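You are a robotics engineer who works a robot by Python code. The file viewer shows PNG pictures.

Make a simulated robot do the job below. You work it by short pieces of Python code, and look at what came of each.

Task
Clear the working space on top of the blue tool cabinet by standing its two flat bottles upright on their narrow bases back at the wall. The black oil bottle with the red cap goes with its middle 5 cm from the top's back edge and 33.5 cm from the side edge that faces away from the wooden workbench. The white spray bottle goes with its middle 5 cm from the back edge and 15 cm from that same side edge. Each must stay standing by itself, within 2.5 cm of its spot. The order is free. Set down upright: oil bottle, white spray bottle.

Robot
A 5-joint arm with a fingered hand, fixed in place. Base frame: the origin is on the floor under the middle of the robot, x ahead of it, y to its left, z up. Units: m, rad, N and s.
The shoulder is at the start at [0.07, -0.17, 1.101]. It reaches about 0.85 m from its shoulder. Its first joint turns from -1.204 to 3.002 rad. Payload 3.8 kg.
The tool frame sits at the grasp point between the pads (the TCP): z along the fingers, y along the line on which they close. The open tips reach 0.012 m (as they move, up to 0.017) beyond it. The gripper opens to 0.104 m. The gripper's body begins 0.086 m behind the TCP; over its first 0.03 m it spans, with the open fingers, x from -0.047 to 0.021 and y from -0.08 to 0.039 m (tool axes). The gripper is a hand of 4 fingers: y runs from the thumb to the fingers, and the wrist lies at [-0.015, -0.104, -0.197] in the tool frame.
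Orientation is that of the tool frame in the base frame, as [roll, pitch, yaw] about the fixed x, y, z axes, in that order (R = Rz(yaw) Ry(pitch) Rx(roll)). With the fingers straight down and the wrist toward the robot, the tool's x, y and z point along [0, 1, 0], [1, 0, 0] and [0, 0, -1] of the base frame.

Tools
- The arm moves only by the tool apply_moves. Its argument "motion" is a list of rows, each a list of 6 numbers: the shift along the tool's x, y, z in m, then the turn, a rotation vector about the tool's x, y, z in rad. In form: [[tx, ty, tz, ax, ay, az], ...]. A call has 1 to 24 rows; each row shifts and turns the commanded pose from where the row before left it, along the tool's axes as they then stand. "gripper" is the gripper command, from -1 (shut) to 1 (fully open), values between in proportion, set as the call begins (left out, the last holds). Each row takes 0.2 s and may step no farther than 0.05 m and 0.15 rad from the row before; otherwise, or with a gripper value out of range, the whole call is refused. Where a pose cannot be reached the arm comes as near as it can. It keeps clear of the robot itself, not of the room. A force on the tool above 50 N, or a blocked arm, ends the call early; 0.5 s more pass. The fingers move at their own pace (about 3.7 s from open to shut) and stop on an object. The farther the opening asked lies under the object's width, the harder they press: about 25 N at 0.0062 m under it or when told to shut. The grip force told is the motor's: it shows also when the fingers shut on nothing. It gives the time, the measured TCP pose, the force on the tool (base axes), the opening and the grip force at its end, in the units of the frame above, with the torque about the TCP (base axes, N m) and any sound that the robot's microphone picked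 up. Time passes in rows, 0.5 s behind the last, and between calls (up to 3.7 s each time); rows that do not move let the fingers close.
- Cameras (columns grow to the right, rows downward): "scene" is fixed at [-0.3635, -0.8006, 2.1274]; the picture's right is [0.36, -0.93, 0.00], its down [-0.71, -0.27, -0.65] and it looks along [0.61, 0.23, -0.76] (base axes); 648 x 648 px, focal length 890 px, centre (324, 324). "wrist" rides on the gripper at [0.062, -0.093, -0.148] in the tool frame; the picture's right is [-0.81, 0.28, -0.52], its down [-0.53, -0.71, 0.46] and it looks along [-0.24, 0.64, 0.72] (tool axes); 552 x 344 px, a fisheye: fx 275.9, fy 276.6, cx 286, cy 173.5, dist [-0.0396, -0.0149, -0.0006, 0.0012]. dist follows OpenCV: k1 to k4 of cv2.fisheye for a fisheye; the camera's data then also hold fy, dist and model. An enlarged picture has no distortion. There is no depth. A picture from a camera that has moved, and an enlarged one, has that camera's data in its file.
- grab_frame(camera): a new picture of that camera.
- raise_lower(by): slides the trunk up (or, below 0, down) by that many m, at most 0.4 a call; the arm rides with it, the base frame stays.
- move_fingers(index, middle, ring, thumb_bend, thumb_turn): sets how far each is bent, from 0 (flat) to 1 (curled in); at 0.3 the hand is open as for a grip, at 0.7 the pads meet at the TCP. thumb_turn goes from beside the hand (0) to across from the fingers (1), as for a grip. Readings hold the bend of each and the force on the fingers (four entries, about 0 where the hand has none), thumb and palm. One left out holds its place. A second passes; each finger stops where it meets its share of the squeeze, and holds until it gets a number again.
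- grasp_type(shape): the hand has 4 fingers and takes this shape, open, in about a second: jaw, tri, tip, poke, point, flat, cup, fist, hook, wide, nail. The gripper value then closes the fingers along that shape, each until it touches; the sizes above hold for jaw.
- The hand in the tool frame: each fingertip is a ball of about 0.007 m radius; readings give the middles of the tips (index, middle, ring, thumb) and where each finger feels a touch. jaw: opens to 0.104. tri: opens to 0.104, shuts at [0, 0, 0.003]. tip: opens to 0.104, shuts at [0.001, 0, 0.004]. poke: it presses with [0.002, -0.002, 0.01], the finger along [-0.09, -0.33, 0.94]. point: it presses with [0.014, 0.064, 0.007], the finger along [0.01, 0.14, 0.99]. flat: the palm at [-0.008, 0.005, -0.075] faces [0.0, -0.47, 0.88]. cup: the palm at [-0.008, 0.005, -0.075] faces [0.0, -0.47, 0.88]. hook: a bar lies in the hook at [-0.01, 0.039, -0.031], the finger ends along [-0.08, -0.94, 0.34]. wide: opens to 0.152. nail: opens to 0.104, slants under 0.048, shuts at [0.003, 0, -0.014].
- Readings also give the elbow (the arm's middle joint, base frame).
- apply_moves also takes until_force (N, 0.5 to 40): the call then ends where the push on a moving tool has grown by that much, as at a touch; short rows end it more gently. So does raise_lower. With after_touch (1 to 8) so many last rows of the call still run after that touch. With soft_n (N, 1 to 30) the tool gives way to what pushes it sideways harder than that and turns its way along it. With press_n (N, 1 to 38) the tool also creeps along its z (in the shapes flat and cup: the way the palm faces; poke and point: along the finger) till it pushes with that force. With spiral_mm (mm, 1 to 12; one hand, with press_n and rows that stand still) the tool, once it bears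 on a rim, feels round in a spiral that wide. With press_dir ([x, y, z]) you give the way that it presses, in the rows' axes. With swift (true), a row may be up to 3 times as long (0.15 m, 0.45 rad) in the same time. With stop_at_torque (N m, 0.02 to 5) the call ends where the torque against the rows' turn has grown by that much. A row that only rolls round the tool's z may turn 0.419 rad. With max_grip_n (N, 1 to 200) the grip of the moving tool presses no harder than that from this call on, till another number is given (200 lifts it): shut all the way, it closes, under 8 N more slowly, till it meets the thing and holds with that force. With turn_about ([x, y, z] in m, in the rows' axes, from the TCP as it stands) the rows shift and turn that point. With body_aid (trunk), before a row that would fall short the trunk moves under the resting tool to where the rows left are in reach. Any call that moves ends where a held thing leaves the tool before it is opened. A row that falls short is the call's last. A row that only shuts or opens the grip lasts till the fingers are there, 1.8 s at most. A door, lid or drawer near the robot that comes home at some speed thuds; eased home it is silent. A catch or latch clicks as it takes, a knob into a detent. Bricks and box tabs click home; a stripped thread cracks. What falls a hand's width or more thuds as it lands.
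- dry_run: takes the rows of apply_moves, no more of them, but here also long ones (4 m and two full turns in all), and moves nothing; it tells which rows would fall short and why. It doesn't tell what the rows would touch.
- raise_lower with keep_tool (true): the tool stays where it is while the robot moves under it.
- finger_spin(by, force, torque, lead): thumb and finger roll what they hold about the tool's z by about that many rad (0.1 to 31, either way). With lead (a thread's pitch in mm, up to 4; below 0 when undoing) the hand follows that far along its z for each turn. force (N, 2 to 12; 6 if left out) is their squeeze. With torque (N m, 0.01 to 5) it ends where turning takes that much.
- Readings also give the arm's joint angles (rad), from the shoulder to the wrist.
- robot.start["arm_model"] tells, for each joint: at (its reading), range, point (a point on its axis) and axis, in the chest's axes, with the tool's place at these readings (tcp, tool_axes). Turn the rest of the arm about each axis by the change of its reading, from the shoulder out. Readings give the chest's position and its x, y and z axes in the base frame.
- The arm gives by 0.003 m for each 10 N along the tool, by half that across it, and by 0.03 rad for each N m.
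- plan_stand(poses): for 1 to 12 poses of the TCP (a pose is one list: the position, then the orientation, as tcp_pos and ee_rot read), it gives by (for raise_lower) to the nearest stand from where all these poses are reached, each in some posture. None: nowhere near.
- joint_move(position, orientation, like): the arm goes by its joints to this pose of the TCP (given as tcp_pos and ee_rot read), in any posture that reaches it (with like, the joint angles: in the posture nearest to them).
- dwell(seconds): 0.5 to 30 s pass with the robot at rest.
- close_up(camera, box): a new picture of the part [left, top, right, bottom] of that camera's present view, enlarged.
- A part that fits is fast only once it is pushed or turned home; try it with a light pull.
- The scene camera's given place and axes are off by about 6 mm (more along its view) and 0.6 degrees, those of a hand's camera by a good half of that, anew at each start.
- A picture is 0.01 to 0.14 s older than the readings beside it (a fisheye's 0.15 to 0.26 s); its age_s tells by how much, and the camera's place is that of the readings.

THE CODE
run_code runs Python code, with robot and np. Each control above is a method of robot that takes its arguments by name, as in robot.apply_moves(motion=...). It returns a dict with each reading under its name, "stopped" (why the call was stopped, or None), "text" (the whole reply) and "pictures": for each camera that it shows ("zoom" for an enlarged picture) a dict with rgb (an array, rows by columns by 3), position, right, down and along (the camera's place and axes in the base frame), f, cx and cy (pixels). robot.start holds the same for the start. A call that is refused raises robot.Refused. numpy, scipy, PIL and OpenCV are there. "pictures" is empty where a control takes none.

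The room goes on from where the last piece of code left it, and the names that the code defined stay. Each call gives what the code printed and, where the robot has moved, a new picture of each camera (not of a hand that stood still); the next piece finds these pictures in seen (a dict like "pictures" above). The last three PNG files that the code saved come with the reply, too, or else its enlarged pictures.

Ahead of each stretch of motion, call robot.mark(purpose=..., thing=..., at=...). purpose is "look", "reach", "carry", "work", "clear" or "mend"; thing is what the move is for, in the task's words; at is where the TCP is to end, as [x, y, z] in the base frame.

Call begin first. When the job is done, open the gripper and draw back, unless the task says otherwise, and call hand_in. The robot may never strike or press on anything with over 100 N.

Request:
begin()

```text
The code runs in /workdir/runs/start0.
time: 0.0
tcp_pos: [0.6184, -0.3038, 1.3187]
ee_rot: [-3.141, 0.0, 1.57]
wrist_force: [0.6, 0.0, 0.6]
moment: [-0.01, -0.03, 0.04]
gripper_width: 0.1039
gripper_force: 0.1
shape: jaw
bend: [0.3, 0.3, 0.3, 0.3, 0.97]
finger forces: [0.1, 0.1, 0.0, 0.0, 0.0, 0.0]
fingertips: [[0.0063, 0.0577, 0.0027], [-0.0111, 0.0588, 0.0046], [-0.0281, 0.0595, 0.0004], [-0.0002, -0.0592, 0.0012]]
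joint angles: [2.215, 0.241, 0.0, 0.227, 0.0, -1.796, -0.241]
elbow: [0.3147, -0.2482, 1.3215]
trunk travel left (down, up): [-0.554, 0.386]
chest position: [-0.0002, -0.0006, 1.1009]
chest axes: [[1.0, 0.0, -0.0001], [0.0, 1.0, 0.0002], [0.0001, -0.0002, 1.0]]
at 0 s; pictures: scene, wrist
```

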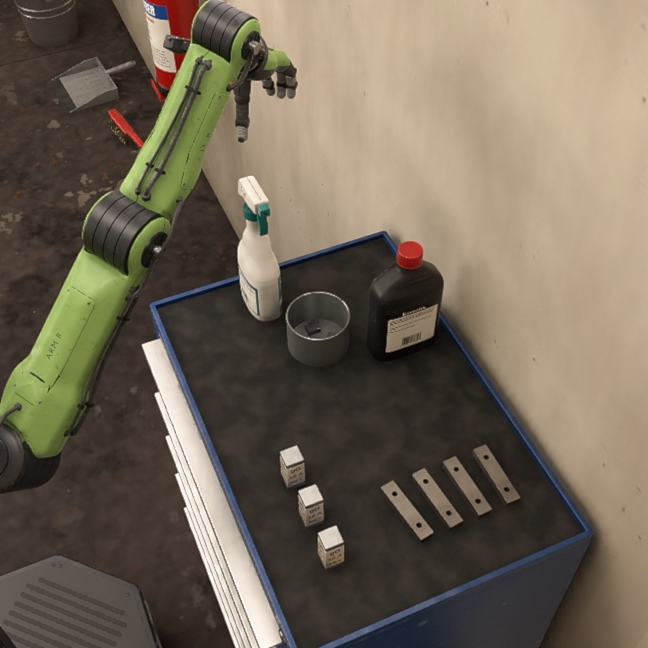

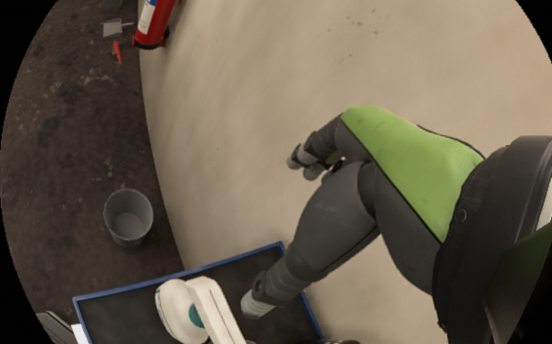

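```python
import json
s=robot.start
for k,v in s.items():
    if k!='pictures': print(k,':',v)
for c,p in s['pictures'].items():
    print(c,{k:v for k,v in p.items() if k!='rgb'})
z1=robot.close_up(camera='scene',box=[200,160,380,380])
z2=robot.close_up(camera='scene',box=[330,220,490,380])
z3=robot.close_up(camera='scene',box=[120,160,608,648])
```

```text
stopped : None
text : time: 0.0
tcp_pos: [0.6184, -0.3038, 1.3187]
ee_rot: [-3.141, 0.0, 1.57]
wrist_force: [0.6, 0.0, 0.6]
moment: [-0.01, -0.03, 0.04]
gripper_width: 0.1039
gripper_force: 0.1
shape: jaw
bend: [0.3, 0.3, 0.3, 0.3, 0.97]
finger forces: [0.1, 0.1, 0.0, 0.0, 0.0, 0.0]
fingertips: [[0.0063, 0.0577, 0.0027], [-0.0111, 0.0588, 0.0046], [-0.0281, 0.0595, 0.0004], [-0.0002, -0.0592, 0.0012]]
joint angles: [2.215, 0.241, 0.0, 0.227, 0.0, -1.796, -0.241]
elbow: [0.3147, -0.2482, 1.3215]
trunk travel left (down, up): [-0.554, 0.386]
chest position: [-0.0002, -0.0006, 1.1009]
chest axes: [[1.0, 0.0, -0.0001], [0.0, 1.0, 0.0002], [0.0001, -0.0002, 1.0]]
time : 0.0
tcp_pos : [0.6184, -0.3038, 1.3187]
ee_rot : [-3.141, 0.0, 1.57]
wrist_force : [0.6, 0.0, 0.6]
moment : [-0.01, -0.03, 0.04]
gripper_width : 0.1039
gripper_force : 0.1
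shape : jaw
bend : [0.3, 0.3, 0.3, 0.3, 0.97]
finger forces : [0.1, 0.1, 0.0, 0.0, 0.0, 0.0]
fingertips : [[0.0063, 0.0577, 0.0027], [-0.0111, 0.0588, 0.0046], [-0.0281, 0.0595, 0.0004], [-0.0002, -0.0592, 0.0012]]
joint angles : [2.215, 0.241, 0.0, 0.227, 0.0, -1.796, -0.241]
elbow : [0.3147, -0.2482, 1.3215]
trunk travel left (down, up) : [-0.554, 0.386]
chest position : [-0.0002, -0.0006, 1.1009]
chest axes : [[1.0, 0.0, -0.0001], [0.0, 1.0, 0.0002], [0.0001, -0.0002, 1.0]]
arm_model : {'at': [2.2157, 0.24033, 0.0, 0.22637, 0.0, -1.79647, -0.24033], 'range': [[-1.15192, 2.96706], [-0.40143, 2.56563], [0.0, 0.0], [0.03491, 2.51327], [0.0, 0.0], [-2.00713, 2.00713], [-3.00197, 3.00197]], 'point': [[0.0699, -0.1002, 0.0001], [0.0699, -0.1694, 0.0001], [0.149, -0.1936, 0.0596], [0.3156, -0.2501, 0.222], [0.3945, -0.2728, 0.2707], [0.5143, -0.3174, 0.415], [0.5474, -0.3174, 0.3711]], 'axis': [[0.0, -1.0, 0.0002], [0.6012, -0.0001, -0.7991], [0.0, 0.0, 0.0], [-0.1902, -0.9713, -0.1429], [0.0, 0.0, 0.0], [-0.1902, -0.9713, -0.1429], [0.6017, -0.0003, -0.7987]], 'slides': [False, False, False, False, False, False, False], 'tcp': [0.6187, -0.3025, 0.2177], 'tool_axes': [[0.0, 1.0, -0.0004], [1.0, 0.0, -0.0001], [-0.0001, -0.0004, -1.0]]}
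scene {'position': array([-0.3635, -0.8006,  2.1274]), 'right': array([ 0.3594, -0.9332,  0.    ]), 'down': array([-0.709 , -0.2731, -0.6502]), 'along': array([ 0.6067,  0.2337, -0.7598]), 'f': 890.2, 'cx': 324.0, 'cy': 324.0, 'age_s': 0.095}
wrist {'position': array([ 0.5256, -0.2404,  1.4651]), 'right': array([ 0.2748, -0.8112,  0.5162]), 'down': array([-0.7133, -0.532 , -0.4563]), 'along': array([ 0.6448, -0.2429, -0.7248]), 'f': 275.9, 'cx': 286.0, 'cy': 173.5, 'fy': 276.6, 'dist': array([-0.0396, -0.0149, -0.0006,  0.0012]), 'model': 'fisheye', 'age_s': 0.175}
at 0 s; pictures: 002_zoom.png, 003_zoom.png, 004_zoom.png
```

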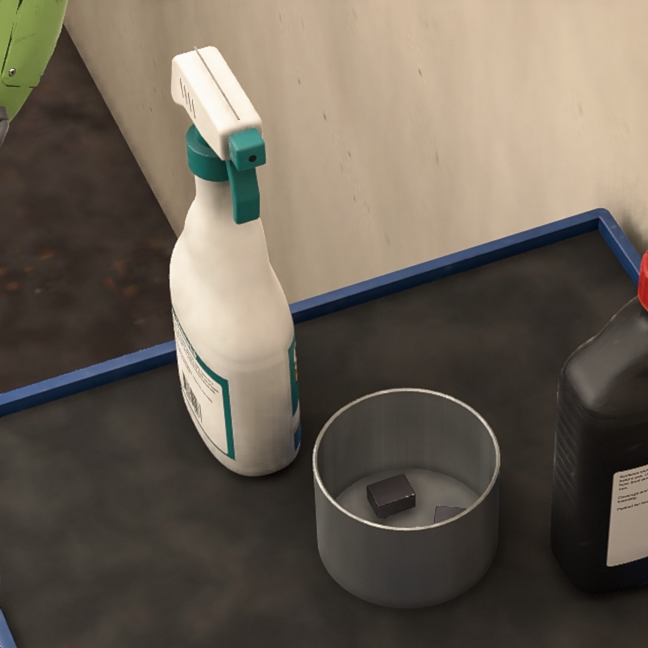

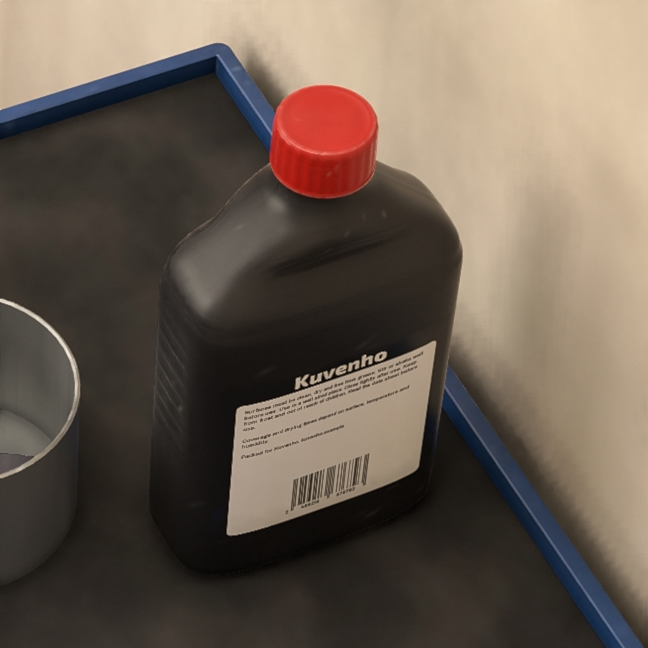

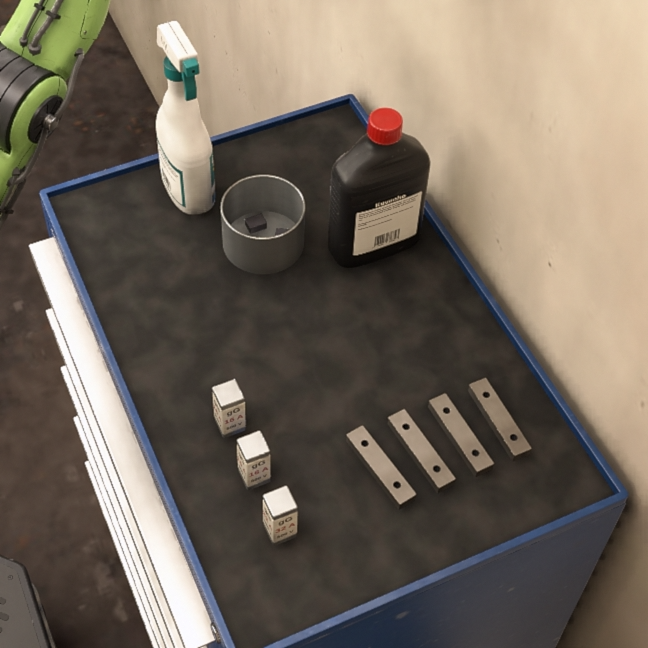

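```python
from PIL import Image
w=s['pictures']['wrist']['rgb']
Image.fromarray(w).resize((1380,860),Image.BICUBIC).save('w0.png')
z4=robot.close_up(camera='scene',box=[488,488,648,648])
z5=robot.close_up(camera='scene',box=[0,0,220,220])
Image.fromarray(z4['pictures']['zoom']['rgb']).save('a.png')
Image.fromarray(z5['pictures']['zoom']['rgb']).save('b.png')
print({k:v for k,v in z4['pictures']['zoom'].items() if k!='rgb'})
```

```text
{'position': array([-0.3635, -0.8006,  2.1274]), 'right': array([ 0.3594, -0.9332,  0.    ]), 'down': array([-0.709 , -0.2731, -0.6502]), 'along': array([ 0.6067,  0.2337, -0.7598]), 'f': 3605.2, 'cx': -664.2, 'cy': -664.2, 'age_s': 0.095}
at 0 s; pictures: w0.png, a.png, b.png
```

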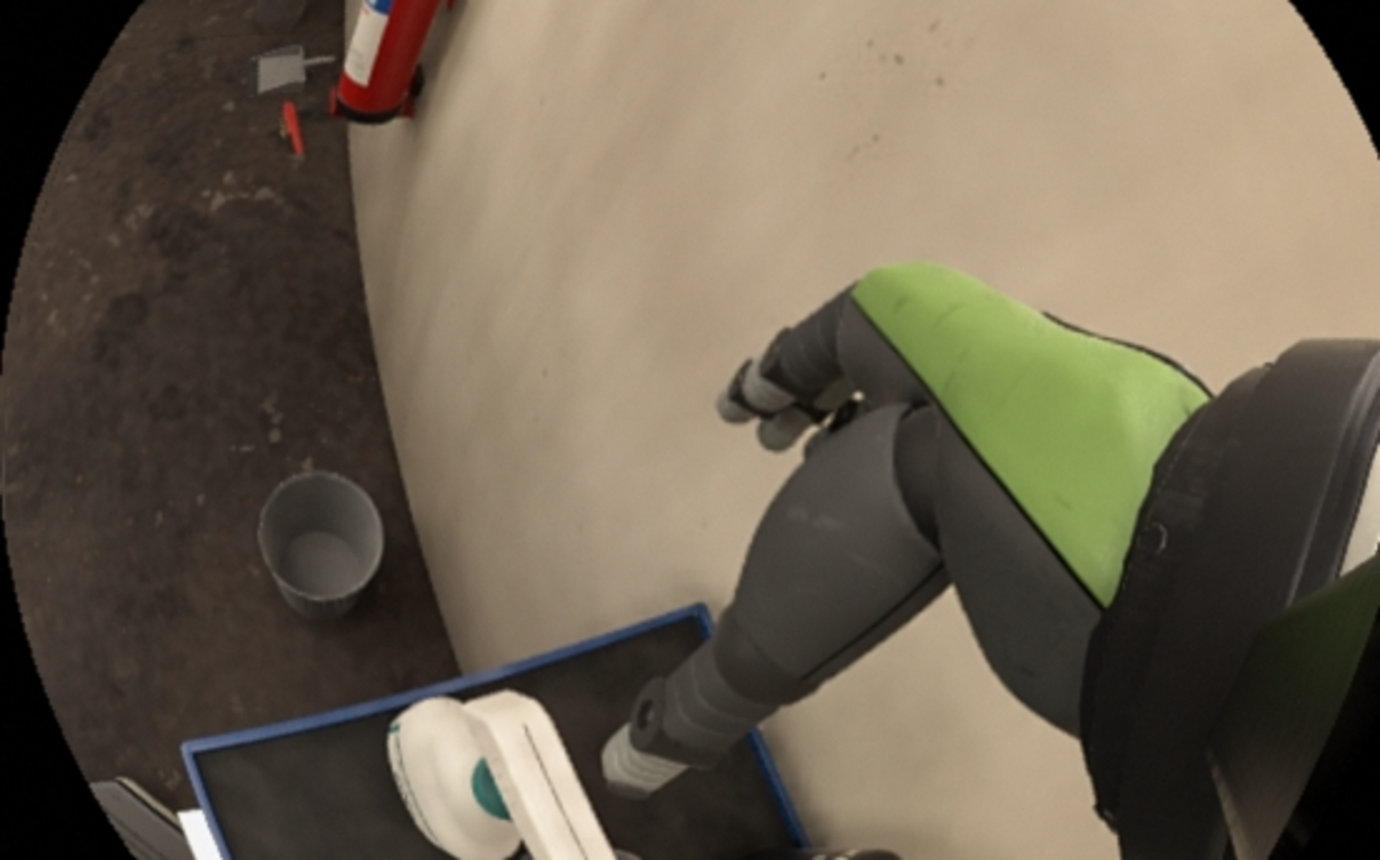

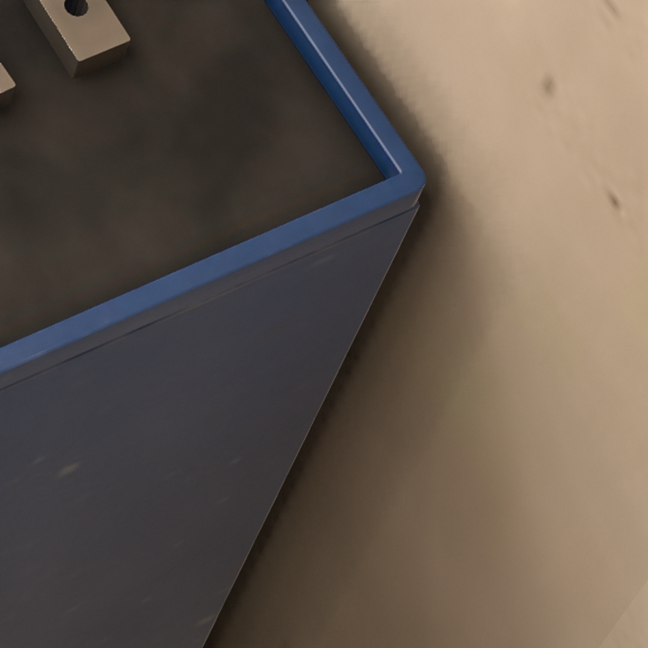

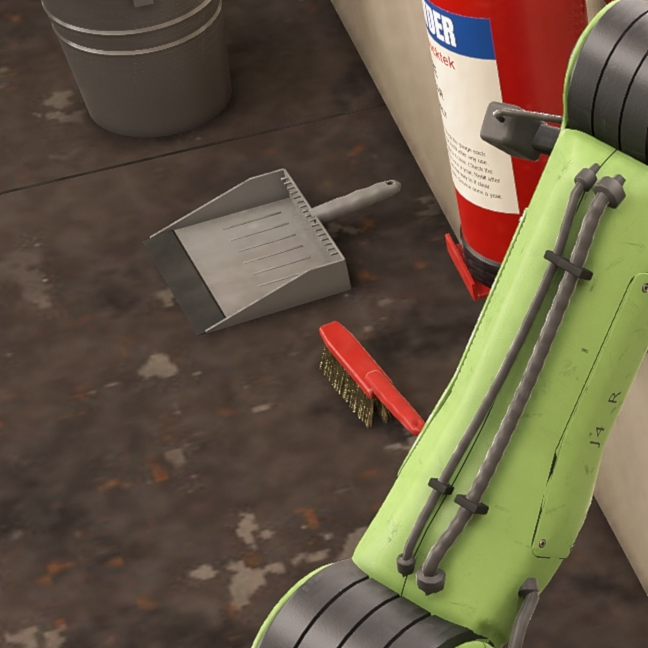

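```python
import cv2
from scipy.spatial.transform import Rotation as Rot
def ray(p,u,v):
    if p.get('model')=='fisheye':
        K=np.array([[p['f'],0,p['cx']],[0,p['fy'],p['cy']],[0,0,1.]])
        x,y=cv2.fisheye.undistortPoints(np.array([[[u,v]]],float),K,np.array(p['dist'],float))[0,0]
    else:
        x=(u-p['cx'])/p['f'];y=(v-p['cy'])/p.get('fy',p['f'])
    d=p['along']+x*p['right']+y*p['down']
    return np.array(p['position']),d/np.linalg.norm(d)
def proj(p,X):
    X=np.atleast_2d(X)-p['position']
    c=np.c_[X@p['right'],X@p['down'],X@p['along']]
    if p.get('model')=='fisheye':
        r=np.hypot(c[:,0],c[:,1]);th=np.arctan2(r,c[:,2]);k=p['dist']
        td=th*(1+k[0]*th**2+k[1]*th**4+k[2]*th**6+k[3]*th**8)
        return np.c_[p['cx']+p['f']*td*c[:,0]/r,p['cy']+p['fy']*td*c[:,1]/r]
    return np.c_[p['cx']+p['f']*c[:,0]/c[:,2],p['cy']+p.get('fy',p['f'])*c[:,1]/c[:,2]]
def onz(p,u,v,z):
    o,d=ray(p,u,v);return o+d*(z-o[2])/d[2]
def tri(*rs):
    A=np.zeros((3,3));b=np.zeros(3)
    for o,d in rs:
        M=np.eye(3)-np.outer(d,d);A+=M;b+=M@o
    X=np.linalg.solve(A,b)
    return X,[float(np.linalg.norm(np.cross(X-o,d))) for o,d in rs]
np.set_printoptions(precision=4,suppress=True)
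S0=s['pictures']['scene'];W0=s['pictures']['wrist']
print(tri(ray(S0,150,304),ray(W0,73,298)))
print(tri(ray(S0,386,231),ray(W0,282,241)))
def cu(cam,box): return robot.close_up(camera=cam,box=box)['pictures']['zoom']
sA=cu('scene',[110,260,218,368]); sB=cu('scene',[330,180,438,288]); sC=cu('scene',[530,480,638,588]); sD=cu('scene',[250,540,358,648])
wA=cu('wrist',[40,255,130,343]); wB=cu('wrist',[240,200,330,290]); wS=cu('wrist',[140,240,260,343])
def tile(ps,name,cols=2):
    h=max(p['rgb'].shape[0] for p in ps);w=max(p['rgb'].shape[1] for p in ps)
    rows=(len(ps)+cols-1)//cols
    im=np.zeros((rows*h,cols*w,3),np.uint8)
    for i,p in enumerate(ps):
        a=p['rgb'];im[(i//cols)*h:(i//cols)*h+a.shape[0],(i%cols)*w:(i%cols)*w+a.shape[1]]=a
    Image.fromarray(im).save(name);print(name,'cell',w,h)
tile([sA,sB,sC,sD],'a.png');tile([wA,wB,wS],'b.png')
print({k:v for k,v in wA.items() if k!='rgb'})
```

```text
(array([ 0.4802, -0.1469,  0.9871]), [0.007410448584430728, 0.007410448584430805])
(array([ 0.8123, -0.4648,  0.961 ]), [0.01115648149859041, 0.011156481498590361])
a.png cell 648 648
b.png cell 552 552
{'position': array([ 0.5256, -0.2404,  1.4651]), 'right': array([ 0.2748, -0.8112,  0.5162]), 'down': array([-0.7133, -0.532 , -0.4563]), 'along': array([ 0.6448, -0.2429, -0.7248]), 'f': 307.9, 'cx': 660.1, 'cy': -108.4, 'age_s': 0.175}
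at 0 s; pictures: a.png, b.png
```

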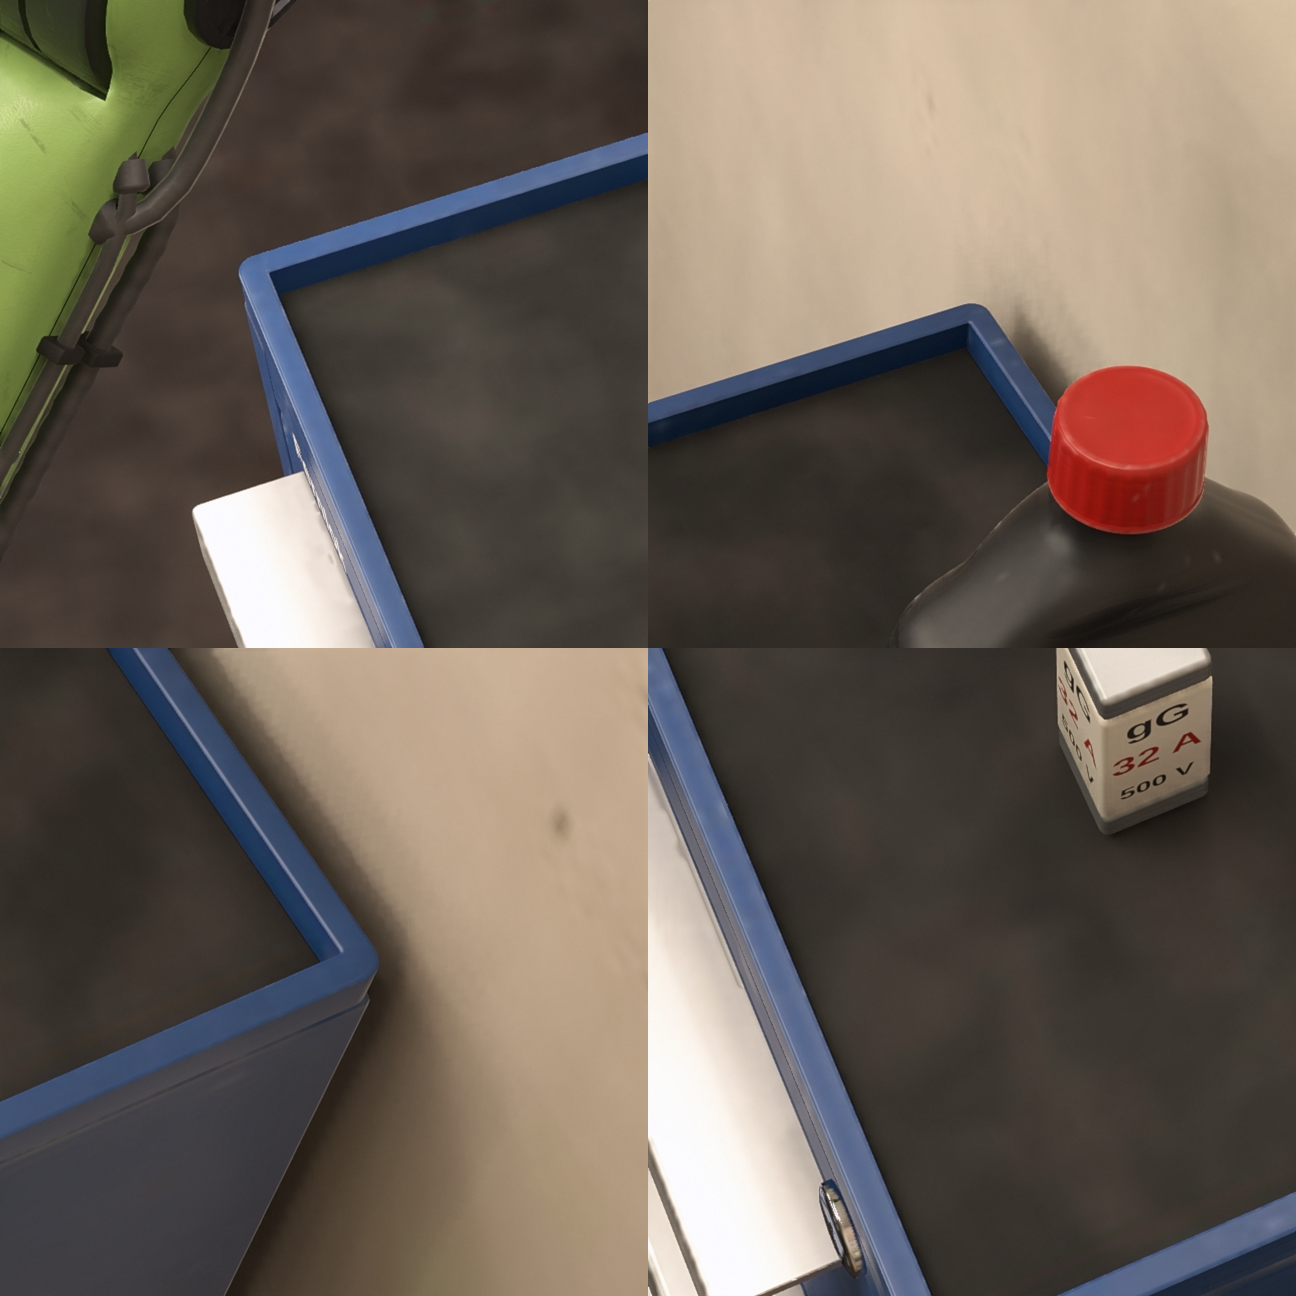

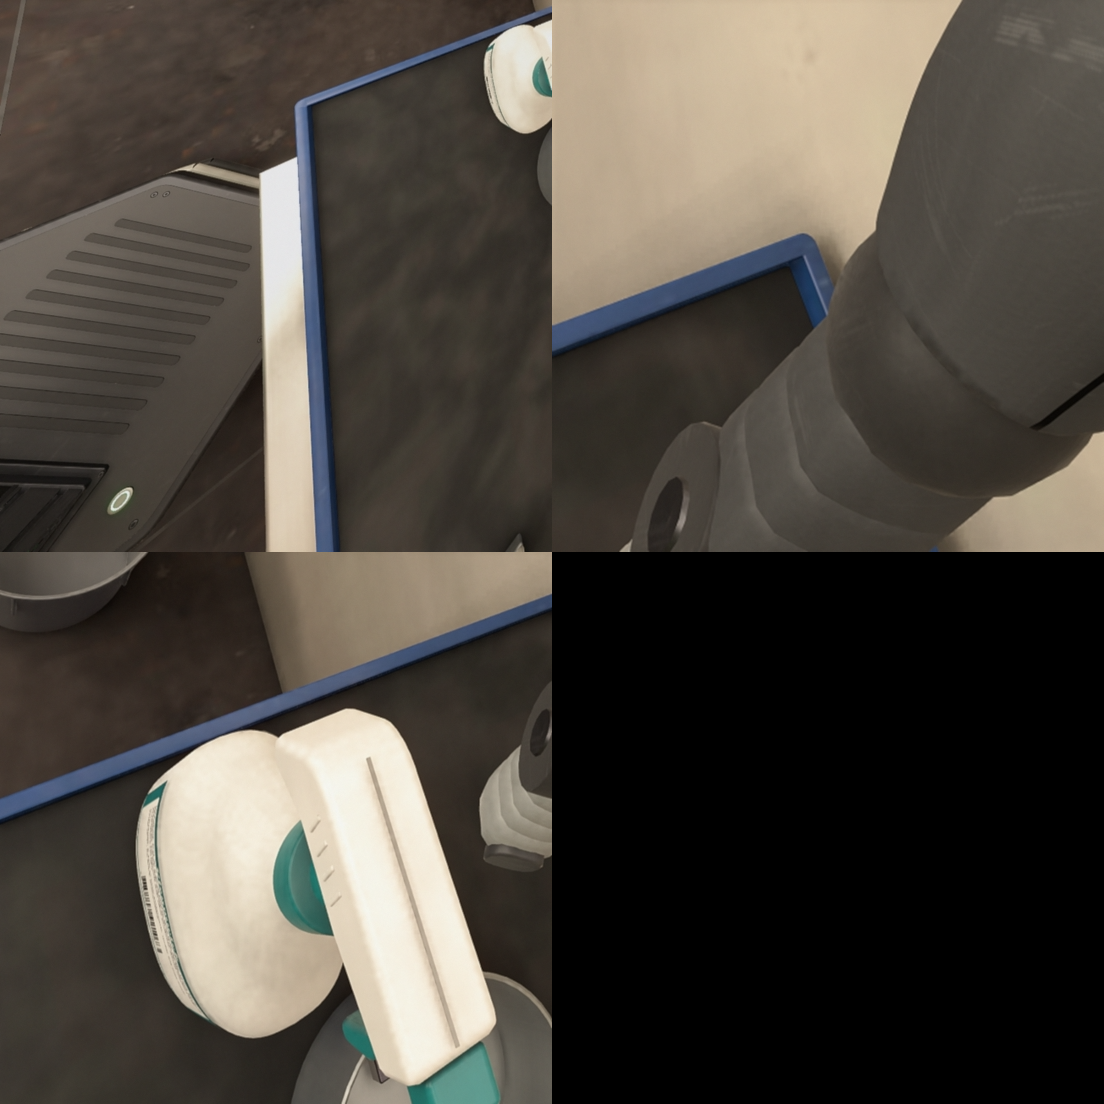

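```python
sH=cu('scene',[210,45,318,153]); sS=cu('scene',[200,165,308,273]); sS2=cu('scene',[206,225,314,333]); sO=cu('scene',[350,262,458,370])
wH=cu('wrist',[265,120,345,200]); wT=cu('wrist',[220,262,300,342])
tile([sH,sS,sS2,sO],'a.png');tile([wH,wT],'b.png')
print(tri(ray(sA,270,273),ray(wA,308,106)))
print(tri(ray(sB,320,323),ray(wB,251,255)))
def pose(r): return np.array(r['tcp_pos']),Rot.from_euler('xyz',r['ee_rot']).as_matrix()
p0,R0=pose(s)
tips=p0+np.array(s['fingertips'])@R0.T
print(proj(sH,tips),proj(wH,tips),proj(wT,tips))
```

```text
a.png cell 648 648
b.png cell 552 552
(array([ 0.4802, -0.1558,  0.9867]), [0.00799469576984197, 0.007994695769841796])
(array([ 0.8012, -0.4632,  0.9632]), [0.010946383209488717, 0.010946383209488954])
[[309.0301 316.5608]
 [373.6575 335.0568]
 [435.5737 334.0041]
 [138.5861 585.0428]] [[ 233.4299  295.1374]
 [ 341.2753  374.0823]
 [ 471.7389  428.2265]
 [ -55.0588 1362.3856]] [[ 500.4124 -513.7372]
 [ 580.4228 -455.1681]
 [ 677.2136 -414.9986]
 [ 286.3829  278.053 ]]
at 0 s; pictures: a.png, b.png
```

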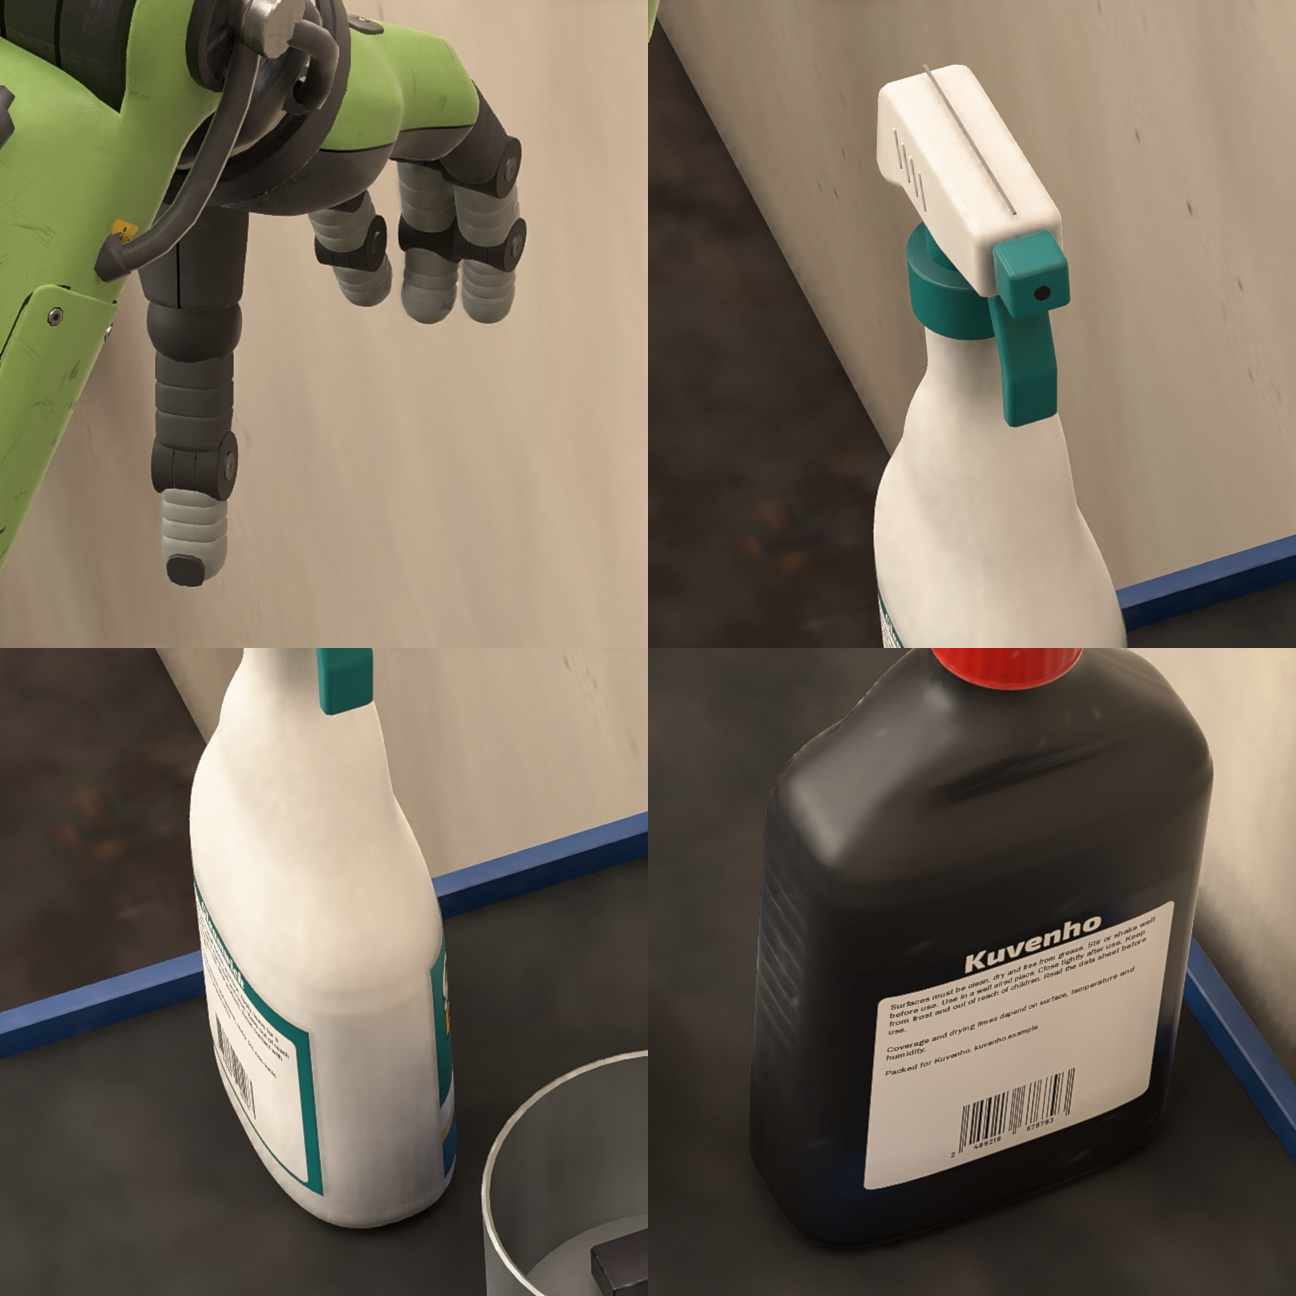

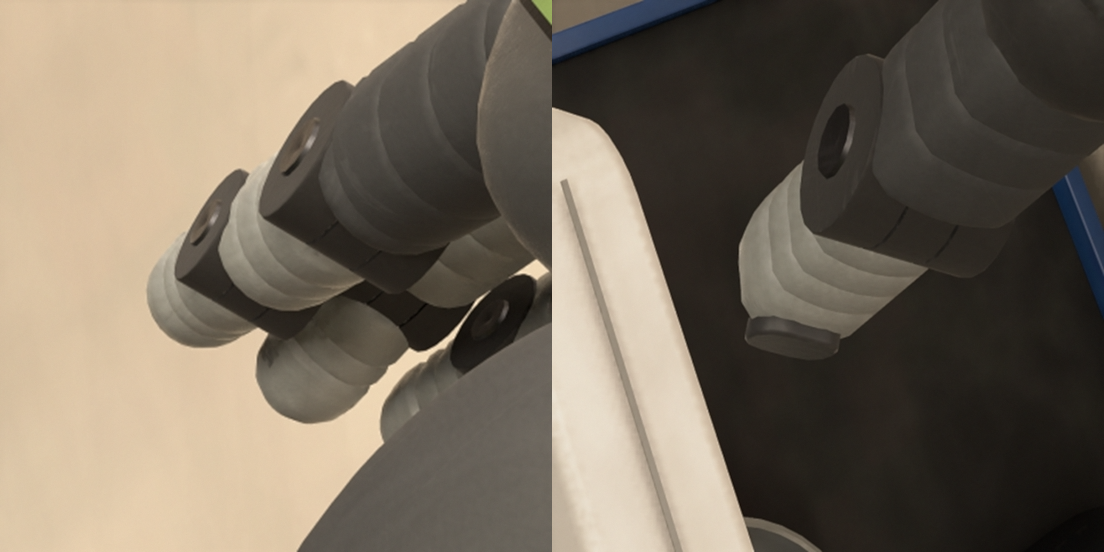

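```python
from scipy.optimize import least_squares
for p in [S0,sA,sB,sC,sD,sH,sS,sS2,sO]: p['cam']='s'
Z1=z1['pictures']['zoom'];Z2=z2['pictures']['zoom'];Z3=z3['pictures']['zoom'];Z4=z4['pictures']['zoom']
for p in [Z1,Z2,Z3,Z4]: p['cam']='s'
for p in [W0,wA,wB,wS,wH,wT]: p['cam']='w'
def corr(p,x=None):
    if x is None: x=XC
    c=x[:6] if p['cam']=='s' else x[6:12]
    A=np.c_[p['right'],p['down'],p['along']]
    q=dict(p);q['position']=np.array(p['position'])+A@c[:3]
    B=A@Rot.from_rotvec(c[3:]).as_matrix()
    q['right'],q['down'],q['along']=B.T
    return q
# rectangle (inner top edge of rim): B corner (x,y), z, yaw, depth, width
def rect(x):
    bx,by,z,a,D,W=x[12:18]
    n=np.array([np.cos(a),np.sin(a),0]) # toward wall
    t=np.array([np.sin(a),-np.cos(a),0]) # along wall to the right
    B=np.array([bx,by,z]);return dict(B=B,A=B-n*D,C=B+t*W,D=B-n*D+t*W),n,t
known=[(sH,tips[0],(365,281)),(sH,tips[1],(428,298)),(sH,tips[2],(488,298)),(sH,tips[3],(194,552)),
       (wH,tips[0],(200,293)),(wH,tips[1],(310,370)),(wT,tips[3],(255,275))]
obs={'A':[(sA,270,273),(wA,308,106)],'B':[(sB,320,323),(wB,251,255)],'C':[(sC,343,952-648)],
     'seam0':[(sS,925-648,66),(wS,368,205)],'seam1':[(sS,1015-648,213),(wS,457,495)]}
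lines=[('A','D',sD,931-648,647),('A','D',sD,662-648,0),('A','D',sA,423,647),('C','D',sD,1057-648,647),('C','D',sD,647,1192-648),('C','D',sC,0,1102-648),('B','C',sC,135,0),('A','D',wA,333,551)]
def free(): return [k for k in obs if k not in 'ABCD']
def res(x,verbose=False):
    r=[x[:3]/[.005,.005,.008],x[3:6]/0.009,x[6:9]/0.003,x[9:12]/0.006]
    P,n,t=rect(x)
    for i,k in enumerate(free()): P[k]=x[18+3*i:21+3*i]
    def e(p,X,u,v):
        q=corr(p,x);o,d=ray(q,u,v);w=X-o;w=w-d*(w@d);return w
    for p,X,(u,v) in known:
        w=e(p,X,u,v);r.append(w/0.0012)
        if verbose:print('known',w*1000)
    for k,l in obs.items():
        for p,u,v in l:
            w=e(p,P[k],u,v);r.append(w/0.0008)
            if verbose:print(k,p['cam'],w*1000,P[k])
    for a,b,p,u,v in lines:
        o,d=ray(corr(p,x),u,v);m=np.cross(P[b]-P[a],d);m/=np.linalg.norm(m);w=(P[a]-o)@m;r.append([w/0.0008])
        if verbose:print('line',a,b,round(w*1000,2))
    return np.concatenate(r)
def solve(verbose=True):
    global XC,P,n_,t_
    x0=np.r_[np.zeros(12),0.80,-0.46,0.97,-0.76,0.44,0.66,np.concatenate([tri(*[ray(p,u,v) for p,u,v in obs[k]])[0] for k in free()])]
    f=least_squares(res,x0,x_scale=0.01);XC=f.x;res(XC,verbose)
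    sd=np.sqrt(np.diag(np.linalg.inv(f.jac.T@f.jac)))
    print('cost',f.cost,'\ncam',XC[:12],'\nrect',XC[12:18],'\nsd',sd[12:18])
    P,n_,t_=rect(XC)
    for i,k in enumerate(free()): P[k]=XC[18+3*i:21+3*i]
solve();print(P)
```

```text
known [-0.1248  0.3576  0.0616]
known [-0.1598 -0.1049 -0.2675]
known [ 0.1837 -0.5214 -0.0659]
known [0.1324 0.4512 0.4274]
known [ 0.0217 -0.1872  0.0894]
known [-0.1366 -0.1238 -0.0767]
known [ 0.1478 -0.2011  0.1149]
A s [-0.282   0.3331 -0.0167] [ 0.4769 -0.1464  0.9699]
A w [0.0395 0.3905 0.0713] [ 0.4769 -0.1464  0.9699]
B s [-0.0293 -0.1101 -0.0618] [ 0.7886 -0.4577  0.9699]
B w [-0.0991 -0.243   0.0526] [ 0.7886 -0.4577  0.9699]
C s [-0.0426 -0.0282 -0.0222] [ 0.3223 -0.9245  0.9699]
seam0 s [ 0.0586 -0.0625  0.0262] [ 0.5764 -0.2955  1.2276]
seam0 w [-0.0586  0.0625 -0.0262] [ 0.5764 -0.2955  1.2276]
seam1 s [-0.0337  0.0354 -0.0154] [ 0.5301 -0.3416  1.2309]
seam1 w [ 0.0337 -0.0354  0.0154] [ 0.5301 -0.3416  1.2309]
line A D 0.18
line A D 0.09
line A D 0.28
line C D 0.07
line C D -0.06
line C D -0.06
line B C -0.17
line A D 0.14
cost 2.613751087257568 
cam [-0.0002  0.0003  0.0013 -0.0058 -0.0095 -0.0025  0.0029 -0.0001 -0.0007
 -0.0012  0.0037  0.0039] 
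rect [ 0.7886 -0.4577  0.9699 -0.7848  0.4405  0.6598] 
sd [0.0031 0.0016 0.0036 0.0037 0.003  0.0038]
{'B': array([ 0.7886, -0.4577,  0.9699]), 'A': array([ 0.4769, -0.1464,  0.9699]), 'C': array([ 0.3223, -0.9245,  0.9699]), 'D': array([ 0.0106, -0.6132,  0.9699]), 'seam0': array([ 0.5764, -0.2955,  1.2276]), 'seam1': array([ 0.5301, -0.3416,  1.2309])}
at 0 s; pictures: none, as the robot has not moved
```

```python
def zat(p,u,v,xy):
    o,d=ray(corr(p),u,v);k=((np.array(xy[:2])-o[:2])@d[:2])/(d[:2]@d[:2]);return o+k*d
print('mat corner',zat(sB,319,349,P['B']))
def cab(X): 
    w=np.array(X)-P['B'];return np.array([-w@n_,w@t_,X[2]])
zr=P['B'][2]
print('outer',cab(onz(corr(sB),0,402,zr)),cab(onz(corr(sB),0,419,zr)),cab(onz(corr(sC),163,0,zr)),cab(onz(corr(sA),647,133,zr)))
zm=0.958
for name,p,pts in [('oil base',sO,[(104,520),(150,585),(190,601),(350,565),(490,510),(517,480)]),('spray base',sS2,[(215,420),(260,515),(310,567),(360,580),(420,565),(455,520)]),('cup',Z1,[(408,607),(318,540),(497,530)]),('bars',Z3,[(530,453),(514,459),(486,381)])]:
    for u,v in pts: print(name,cab(onz(corr(p),u,v,zm)))
for z in [1.15,1.16,1.17,1.18,1.19,1.2]:
    print(z,cab(onz(corr(sB),1132-648,417,z)),cab(onz(corr(sB),1056-648,412,z)),cab(onz(corr(sB),1208-648,422,z)))
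print(cab(P['seam0']),cab(P['seam1']))
```

```text
mat corner [ 0.7886 -0.4578  0.9588]
outer [ 0.1047 -0.0086  0.9699] [ 0.1076 -0.0019  0.9699] [-0.0065  0.573   0.9699] [ 0.3221 -0.0083  0.9699]
oil base [0.1397 0.2266 0.958 ]
oil base [0.1379 0.2526 0.958 ]
oil base [0.1302 0.2621 0.958 ]
oil base [0.084  0.2686 0.958 ]
oil base [0.0393 0.2669 0.958 ]
oil base [0.0272 0.2604 0.958 ]
spray base [0.2909 0.0273 0.958 ]
spray base [0.2917 0.0675 0.958 ]
spray base [0.2854 0.092  0.958 ]
spray base [0.274  0.1024 0.958 ]
spray base [0.2562 0.1041 0.958 ]
spray base [0.2406 0.0922 0.958 ]
cup [0.2292 0.2274 0.958 ]
cup [0.2574 0.1622 0.958 ]
cup [0.1604 0.1968 0.958 ]
bars [0.0583 0.5757 0.958 ]
bars [0.0783 0.575  0.958 ]
bars [0.0555 0.4749 0.958 ]
1.15 [0.0658 0.2126 1.15  ] [0.0829 0.2031 1.15  ] [0.0488 0.2222 1.15  ]
1.16 [0.071  0.2213 1.16  ] [0.0879 0.2119 1.16  ] [0.0542 0.2307 1.16  ]
1.17 [0.0762 0.2299 1.17  ] [0.0929 0.2206 1.17  ] [0.0595 0.2392 1.17  ]
1.18 [0.0814 0.2386 1.18  ] [0.098  0.2293 1.18  ] [0.0649 0.2478 1.18  ]
1.19 [0.0866 0.2472 1.19  ] [0.103  0.2381 1.19  ] [0.0703 0.2563 1.19  ]
1.2 [0.0918 0.2559 1.2   ] [0.108  0.2468 1.2   ] [0.0756 0.2649 1.2   ]
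[0.2648 0.0352 1.2276] [0.2649 0.1005 1.2309]
at 0 s; pictures: none, as the robot has not moved
```

```python
am=s['arm_model'];J=[0,1,3,5,6]
q0=np.array(am['at'])[J];qlo,qhi=np.array(am['range'])[J].T
PT=np.array(am['point'])[J];AX=np.array(am['axis'])[J];AX/=np.linalg.norm(AX,axis=1)[:,None]
TA=np.array(am['tool_axes']).T
def fk(q,h,full=False):
    R=np.eye(3);t=np.array([0,0,h]);pts=[]
    for i in range(5):
        pts.append(R@PT[i]+t)
        Ri=Rot.from_rotvec(AX[i]*(q[i]-q0[i])).as_matrix()
        t=t+R@(PT[i]-Ri@PT[i]);R=R@Ri
    out=(R@np.array(am['tcp'])+t,R@TA)
    return out+(np.array(pts),) if full else out
HLO,HHI=1.101-0.554,1.101+0.386
def ik(p,R,x0=None,h=None):
    if x0 is None:x0=np.r_[1.6,0.6,0.8,-1.6,0,1.1]
    def f(x):
        pp,RR=fk(x[:5],x[5] if h is None else h)
        return np.r_[pp-p,0.3*Rot.from_matrix(RR@R.T).as_rotvec()]
    lo=np.r_[qlo,HLO];hi=np.r_[qhi,HHI]
    r=least_squares(f,np.clip(x0,lo+1e-6,hi-1e-6),bounds=(lo,hi),max_nfev=80)
    return r.x,np.linalg.norm(r.fun[:3]),np.linalg.norm(r.fun[3:])/0.3
def W(a,b,z): X=P['B']-a*n_+b*t_;X[2]=z;return X
def Rg(az,phi=0,psi=0):
    # tool y at azimuth az (deg), z down, then tilt phi about tool y, psi about tool x
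    a=np.radians(az);y=np.array([np.cos(a),np.sin(a),0]);z=np.array([0,0,-1.]);x=np.cross(y,z)
    return np.c_[x,y,z]@Rot.from_euler('y',phi,degrees=True).as_matrix()@Rot.from_euler('x',psi,degrees=True).as_matrix()
def eul(R): return Rot.from_matrix(R).as_euler('xyz')
print('wall',cab(onz(corr(wS),246,0,0)),cab(onz(corr(wS),283,140,0)),cab(onz(corr(sS),8,20,0)),cab(onz(corr(sS),242,455,0)))
for nm,p in [('oil pick',W(.082,.24,1.165)),('oil place',W(.044,.329,1.165)),('spray pick',W(.265,.06,1.21)),('spray place',W(.044,.144,1.21))]:
    print(nm,p)
    for az in range(-135,61,15):
        x,ep,er=ik(p,Rg(az));print('  ',az,x,round(ep,4),round(er,3))
```

```text
wall [-0.0204 -0.3146  0.    ] [-0.0186 -0.091   0.    ] [-0.0198 -1.4666  0.    ] [-0.021  -1.0518  0.    ]
oil pick [ 0.5609 -0.5695  1.165 ]
   -135 [ 0.8006  0.6696  0.9586 -1.9295  1.8182  1.487 ] 0.0482 0.211
   -120 [ 0.7404  0.6849  1.0505 -1.8409  1.5931  1.487 ] 0.0397 0.183
   -105 [ 0.7097  0.6974  1.1242 -1.7612  1.3677  1.4768] 0.0286 0.137
   -90 [ 0.7104  0.7043  1.1782 -1.6963  1.1384  1.4576] 0.015 0.074
   -75 [ 0.8063  0.718   1.2349 -1.7226  0.8586  1.3949] 0.0 0.0
   -60 [ 1.2003  0.7408  1.1988 -1.8875  0.4185  1.224 ] 0.0 0.0
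   -45 [ 1.4898  0.7162  1.0191 -1.885   0.0887  1.1387] 0.0 0.0
   -30 [ 1.7565  0.6897  0.7484 -1.8269 -0.1962  1.0839] 0.0 0.0
   -15 [ 2.0054  0.6838  0.3807 -1.7026 -0.4575  1.0643] 0.0 0.0
   0 [ 2.1815  0.7083  0.0349 -1.5654 -0.7083  1.083 ] 0.006 0.027
   15 [ 2.2185  0.6991  0.0349 -1.6607 -0.9157  1.0711] 0.0258 0.123
   30 [ 2.2252  0.6969  0.0349 -1.7601 -1.1413  1.0741] 0.0431 0.211
   45 [ 2.2039  0.7004  0.0349 -1.8635 -1.3912  1.0889] 0.0579 0.28
   60 [ 2.155   0.7066  0.0349 -1.9661 -1.665   1.1137] 0.0697 0.322
oil place [ 0.5249 -0.6594  1.165 ]
   -135 [ 0.8119  0.7839  0.8143 -1.7691  1.7188  1.487 ] 0.0503 0.179
   -120 [ 0.7768  0.797   0.881  -1.6863  1.4939  1.479 ] 0.0373 0.14
   -105 [ 0.7723  0.8055  0.9187 -1.6024  1.2652  1.4658] 0.0221 0.086
   -90 [ 0.7973  0.8034  0.9115 -1.5086  1.0318  1.4544] 0.005 0.02
   -75 [ 1.1067  0.8635  1.0022 -1.7027  0.6012  1.2867] 0.0 0.0
   -60 [ 1.3765  0.8591  0.9063 -1.7183  0.2456  1.1998] 0.0 0.0
   -45 [ 1.6262  0.8409  0.7167 -1.68   -0.0684  1.1477] 0.0 0.0
   -30 [ 1.8588  0.8341  0.4393 -1.592  -0.3568  1.1276] 0.0 0.0
   -15 [ 2.0646  0.8693  0.0349 -1.3978 -0.6475  1.1625] 0.0007 0.002
   0 [ 2.1477  0.8595  0.0349 -1.5087 -0.8607  1.1326] 0.0223 0.074
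   15 [ 2.1915  0.8533  0.0349 -1.6181 -1.0755  1.1201] 0.0426 0.148
   30 [ 2.2021  0.852   0.0349 -1.7275 -1.3039  1.1216] 0.0607 0.217
   45 [ 2.1807  0.8541  0.0349 -1.8349 -1.5517  1.1347] 0.076 0.271
   60 [ 2.1277  0.8564  0.0349 -1.9348 -1.8189  1.1575] 0.0879 0.305
spray pick [ 0.5587 -0.3129  1.21  ]
   -135 [ 1.0866  0.3072  0.6088 -2.0071  2.1002  1.487 ] 0.0835 0.421
   -120 [ 0.7157  0.3855  1.2905 -2.0071  1.7817  1.487 ] 0.0917 0.392
   -105 [ 0.596   0.4212  1.5527 -2.0071  1.5471  1.487 ] 0.0747 0.356
   -90 [ 0.5478  0.4347  1.7023 -2.0071  1.3237  1.487 ] 0.0573 0.296
   -75 [ 0.5315  0.4301  1.802  -2.0071  1.1033  1.487 ] 0.0411 0.223
   -60 [ 0.5504  0.4135  1.872  -2.0071  0.8735  1.4728] 0.0271 0.144
   -45 [ 0.6034  0.3852  1.9136 -2.0071  0.6347  1.4425] 0.011 0.057
   -30 [ 2.0778  0.3058  0.617  -2.0071  0.1086  0.9784] 0.0415 0.27
   -15 [ 2.1871  0.2807  0.5001 -2.0071 -0.0747  0.9531] 0.0176 0.147
   0 [ 2.2614  0.2663  0.3934 -2.0071 -0.2659  0.9446] 0.0012 0.012
   15 [ 2.4233  0.2727  0.0349 -1.8526 -0.4757  0.952 ] 0.0058 0.092
   30 [ 2.4069  0.2746  0.0349 -1.9107 -0.6979  0.9657] 0.0158 0.227
   45 [ 2.3748  0.2821  0.0349 -1.9887 -0.9465  0.9868] 0.0273 0.34
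   60 [ 2.305   0.2859  0.0349 -2.0071 -1.2045  1.0207] 0.0285 0.438
spray place [ 0.6557 -0.5285  1.21  ]
   -135 [ 0.9773  0.5799  0.8597 -1.9093  1.8483  1.487 ] 0.0784 0.361
   -120 [ 0.9227  0.5983  0.9473 -1.8157  1.5928  1.487 ] 0.0694 0.338
   -105 [ 0.8918  0.6063  0.9948 -1.7088  1.3486  1.487 ] 0.0578 0.293
   -90 [ 0.8829  0.6031  1.0055 -1.5971  1.1133  1.487 ] 0.0436 0.229
   -75 [ 0.894   0.5899  0.9834 -1.4875  0.8836  1.487 ] 0.0274 0.148
   -60 [ 0.9264  0.5685  0.927  -1.384   0.6553  1.487 ] 0.0099 0.055
   -45 [ 1.2594  0.5797  0.8935 -1.575   0.2829  1.3248] 0.0 0.0
   -30 [ 1.6346  0.5701  0.5804 -1.5601 -0.0569  1.2153] 0.0 0.0
   -15 [ 1.949   0.5844  0.0349 -1.3076 -0.3529  1.2057] 0.0015 0.007
   0 [ 2.0356  0.5699  0.0349 -1.4023 -0.5621  1.164 ] 0.0223 0.11
   15 [ 2.0792  0.5585  0.0349 -1.4925 -0.7741  1.1464] 0.0408 0.218
   30 [ 2.0937  0.5523  0.0349 -1.5872 -1.0027  1.1448] 0.0575 0.318
   45 [ 2.083   0.5517  0.0349 -1.6888 -1.2564  1.156 ] 0.0728 0.399
   60 [ 2.0482  0.5557  0.0349 -1.7947 -1.5372  1.1778] 0.0866 0.452
at 0 s; pictures: none, as the robot has not moved
```

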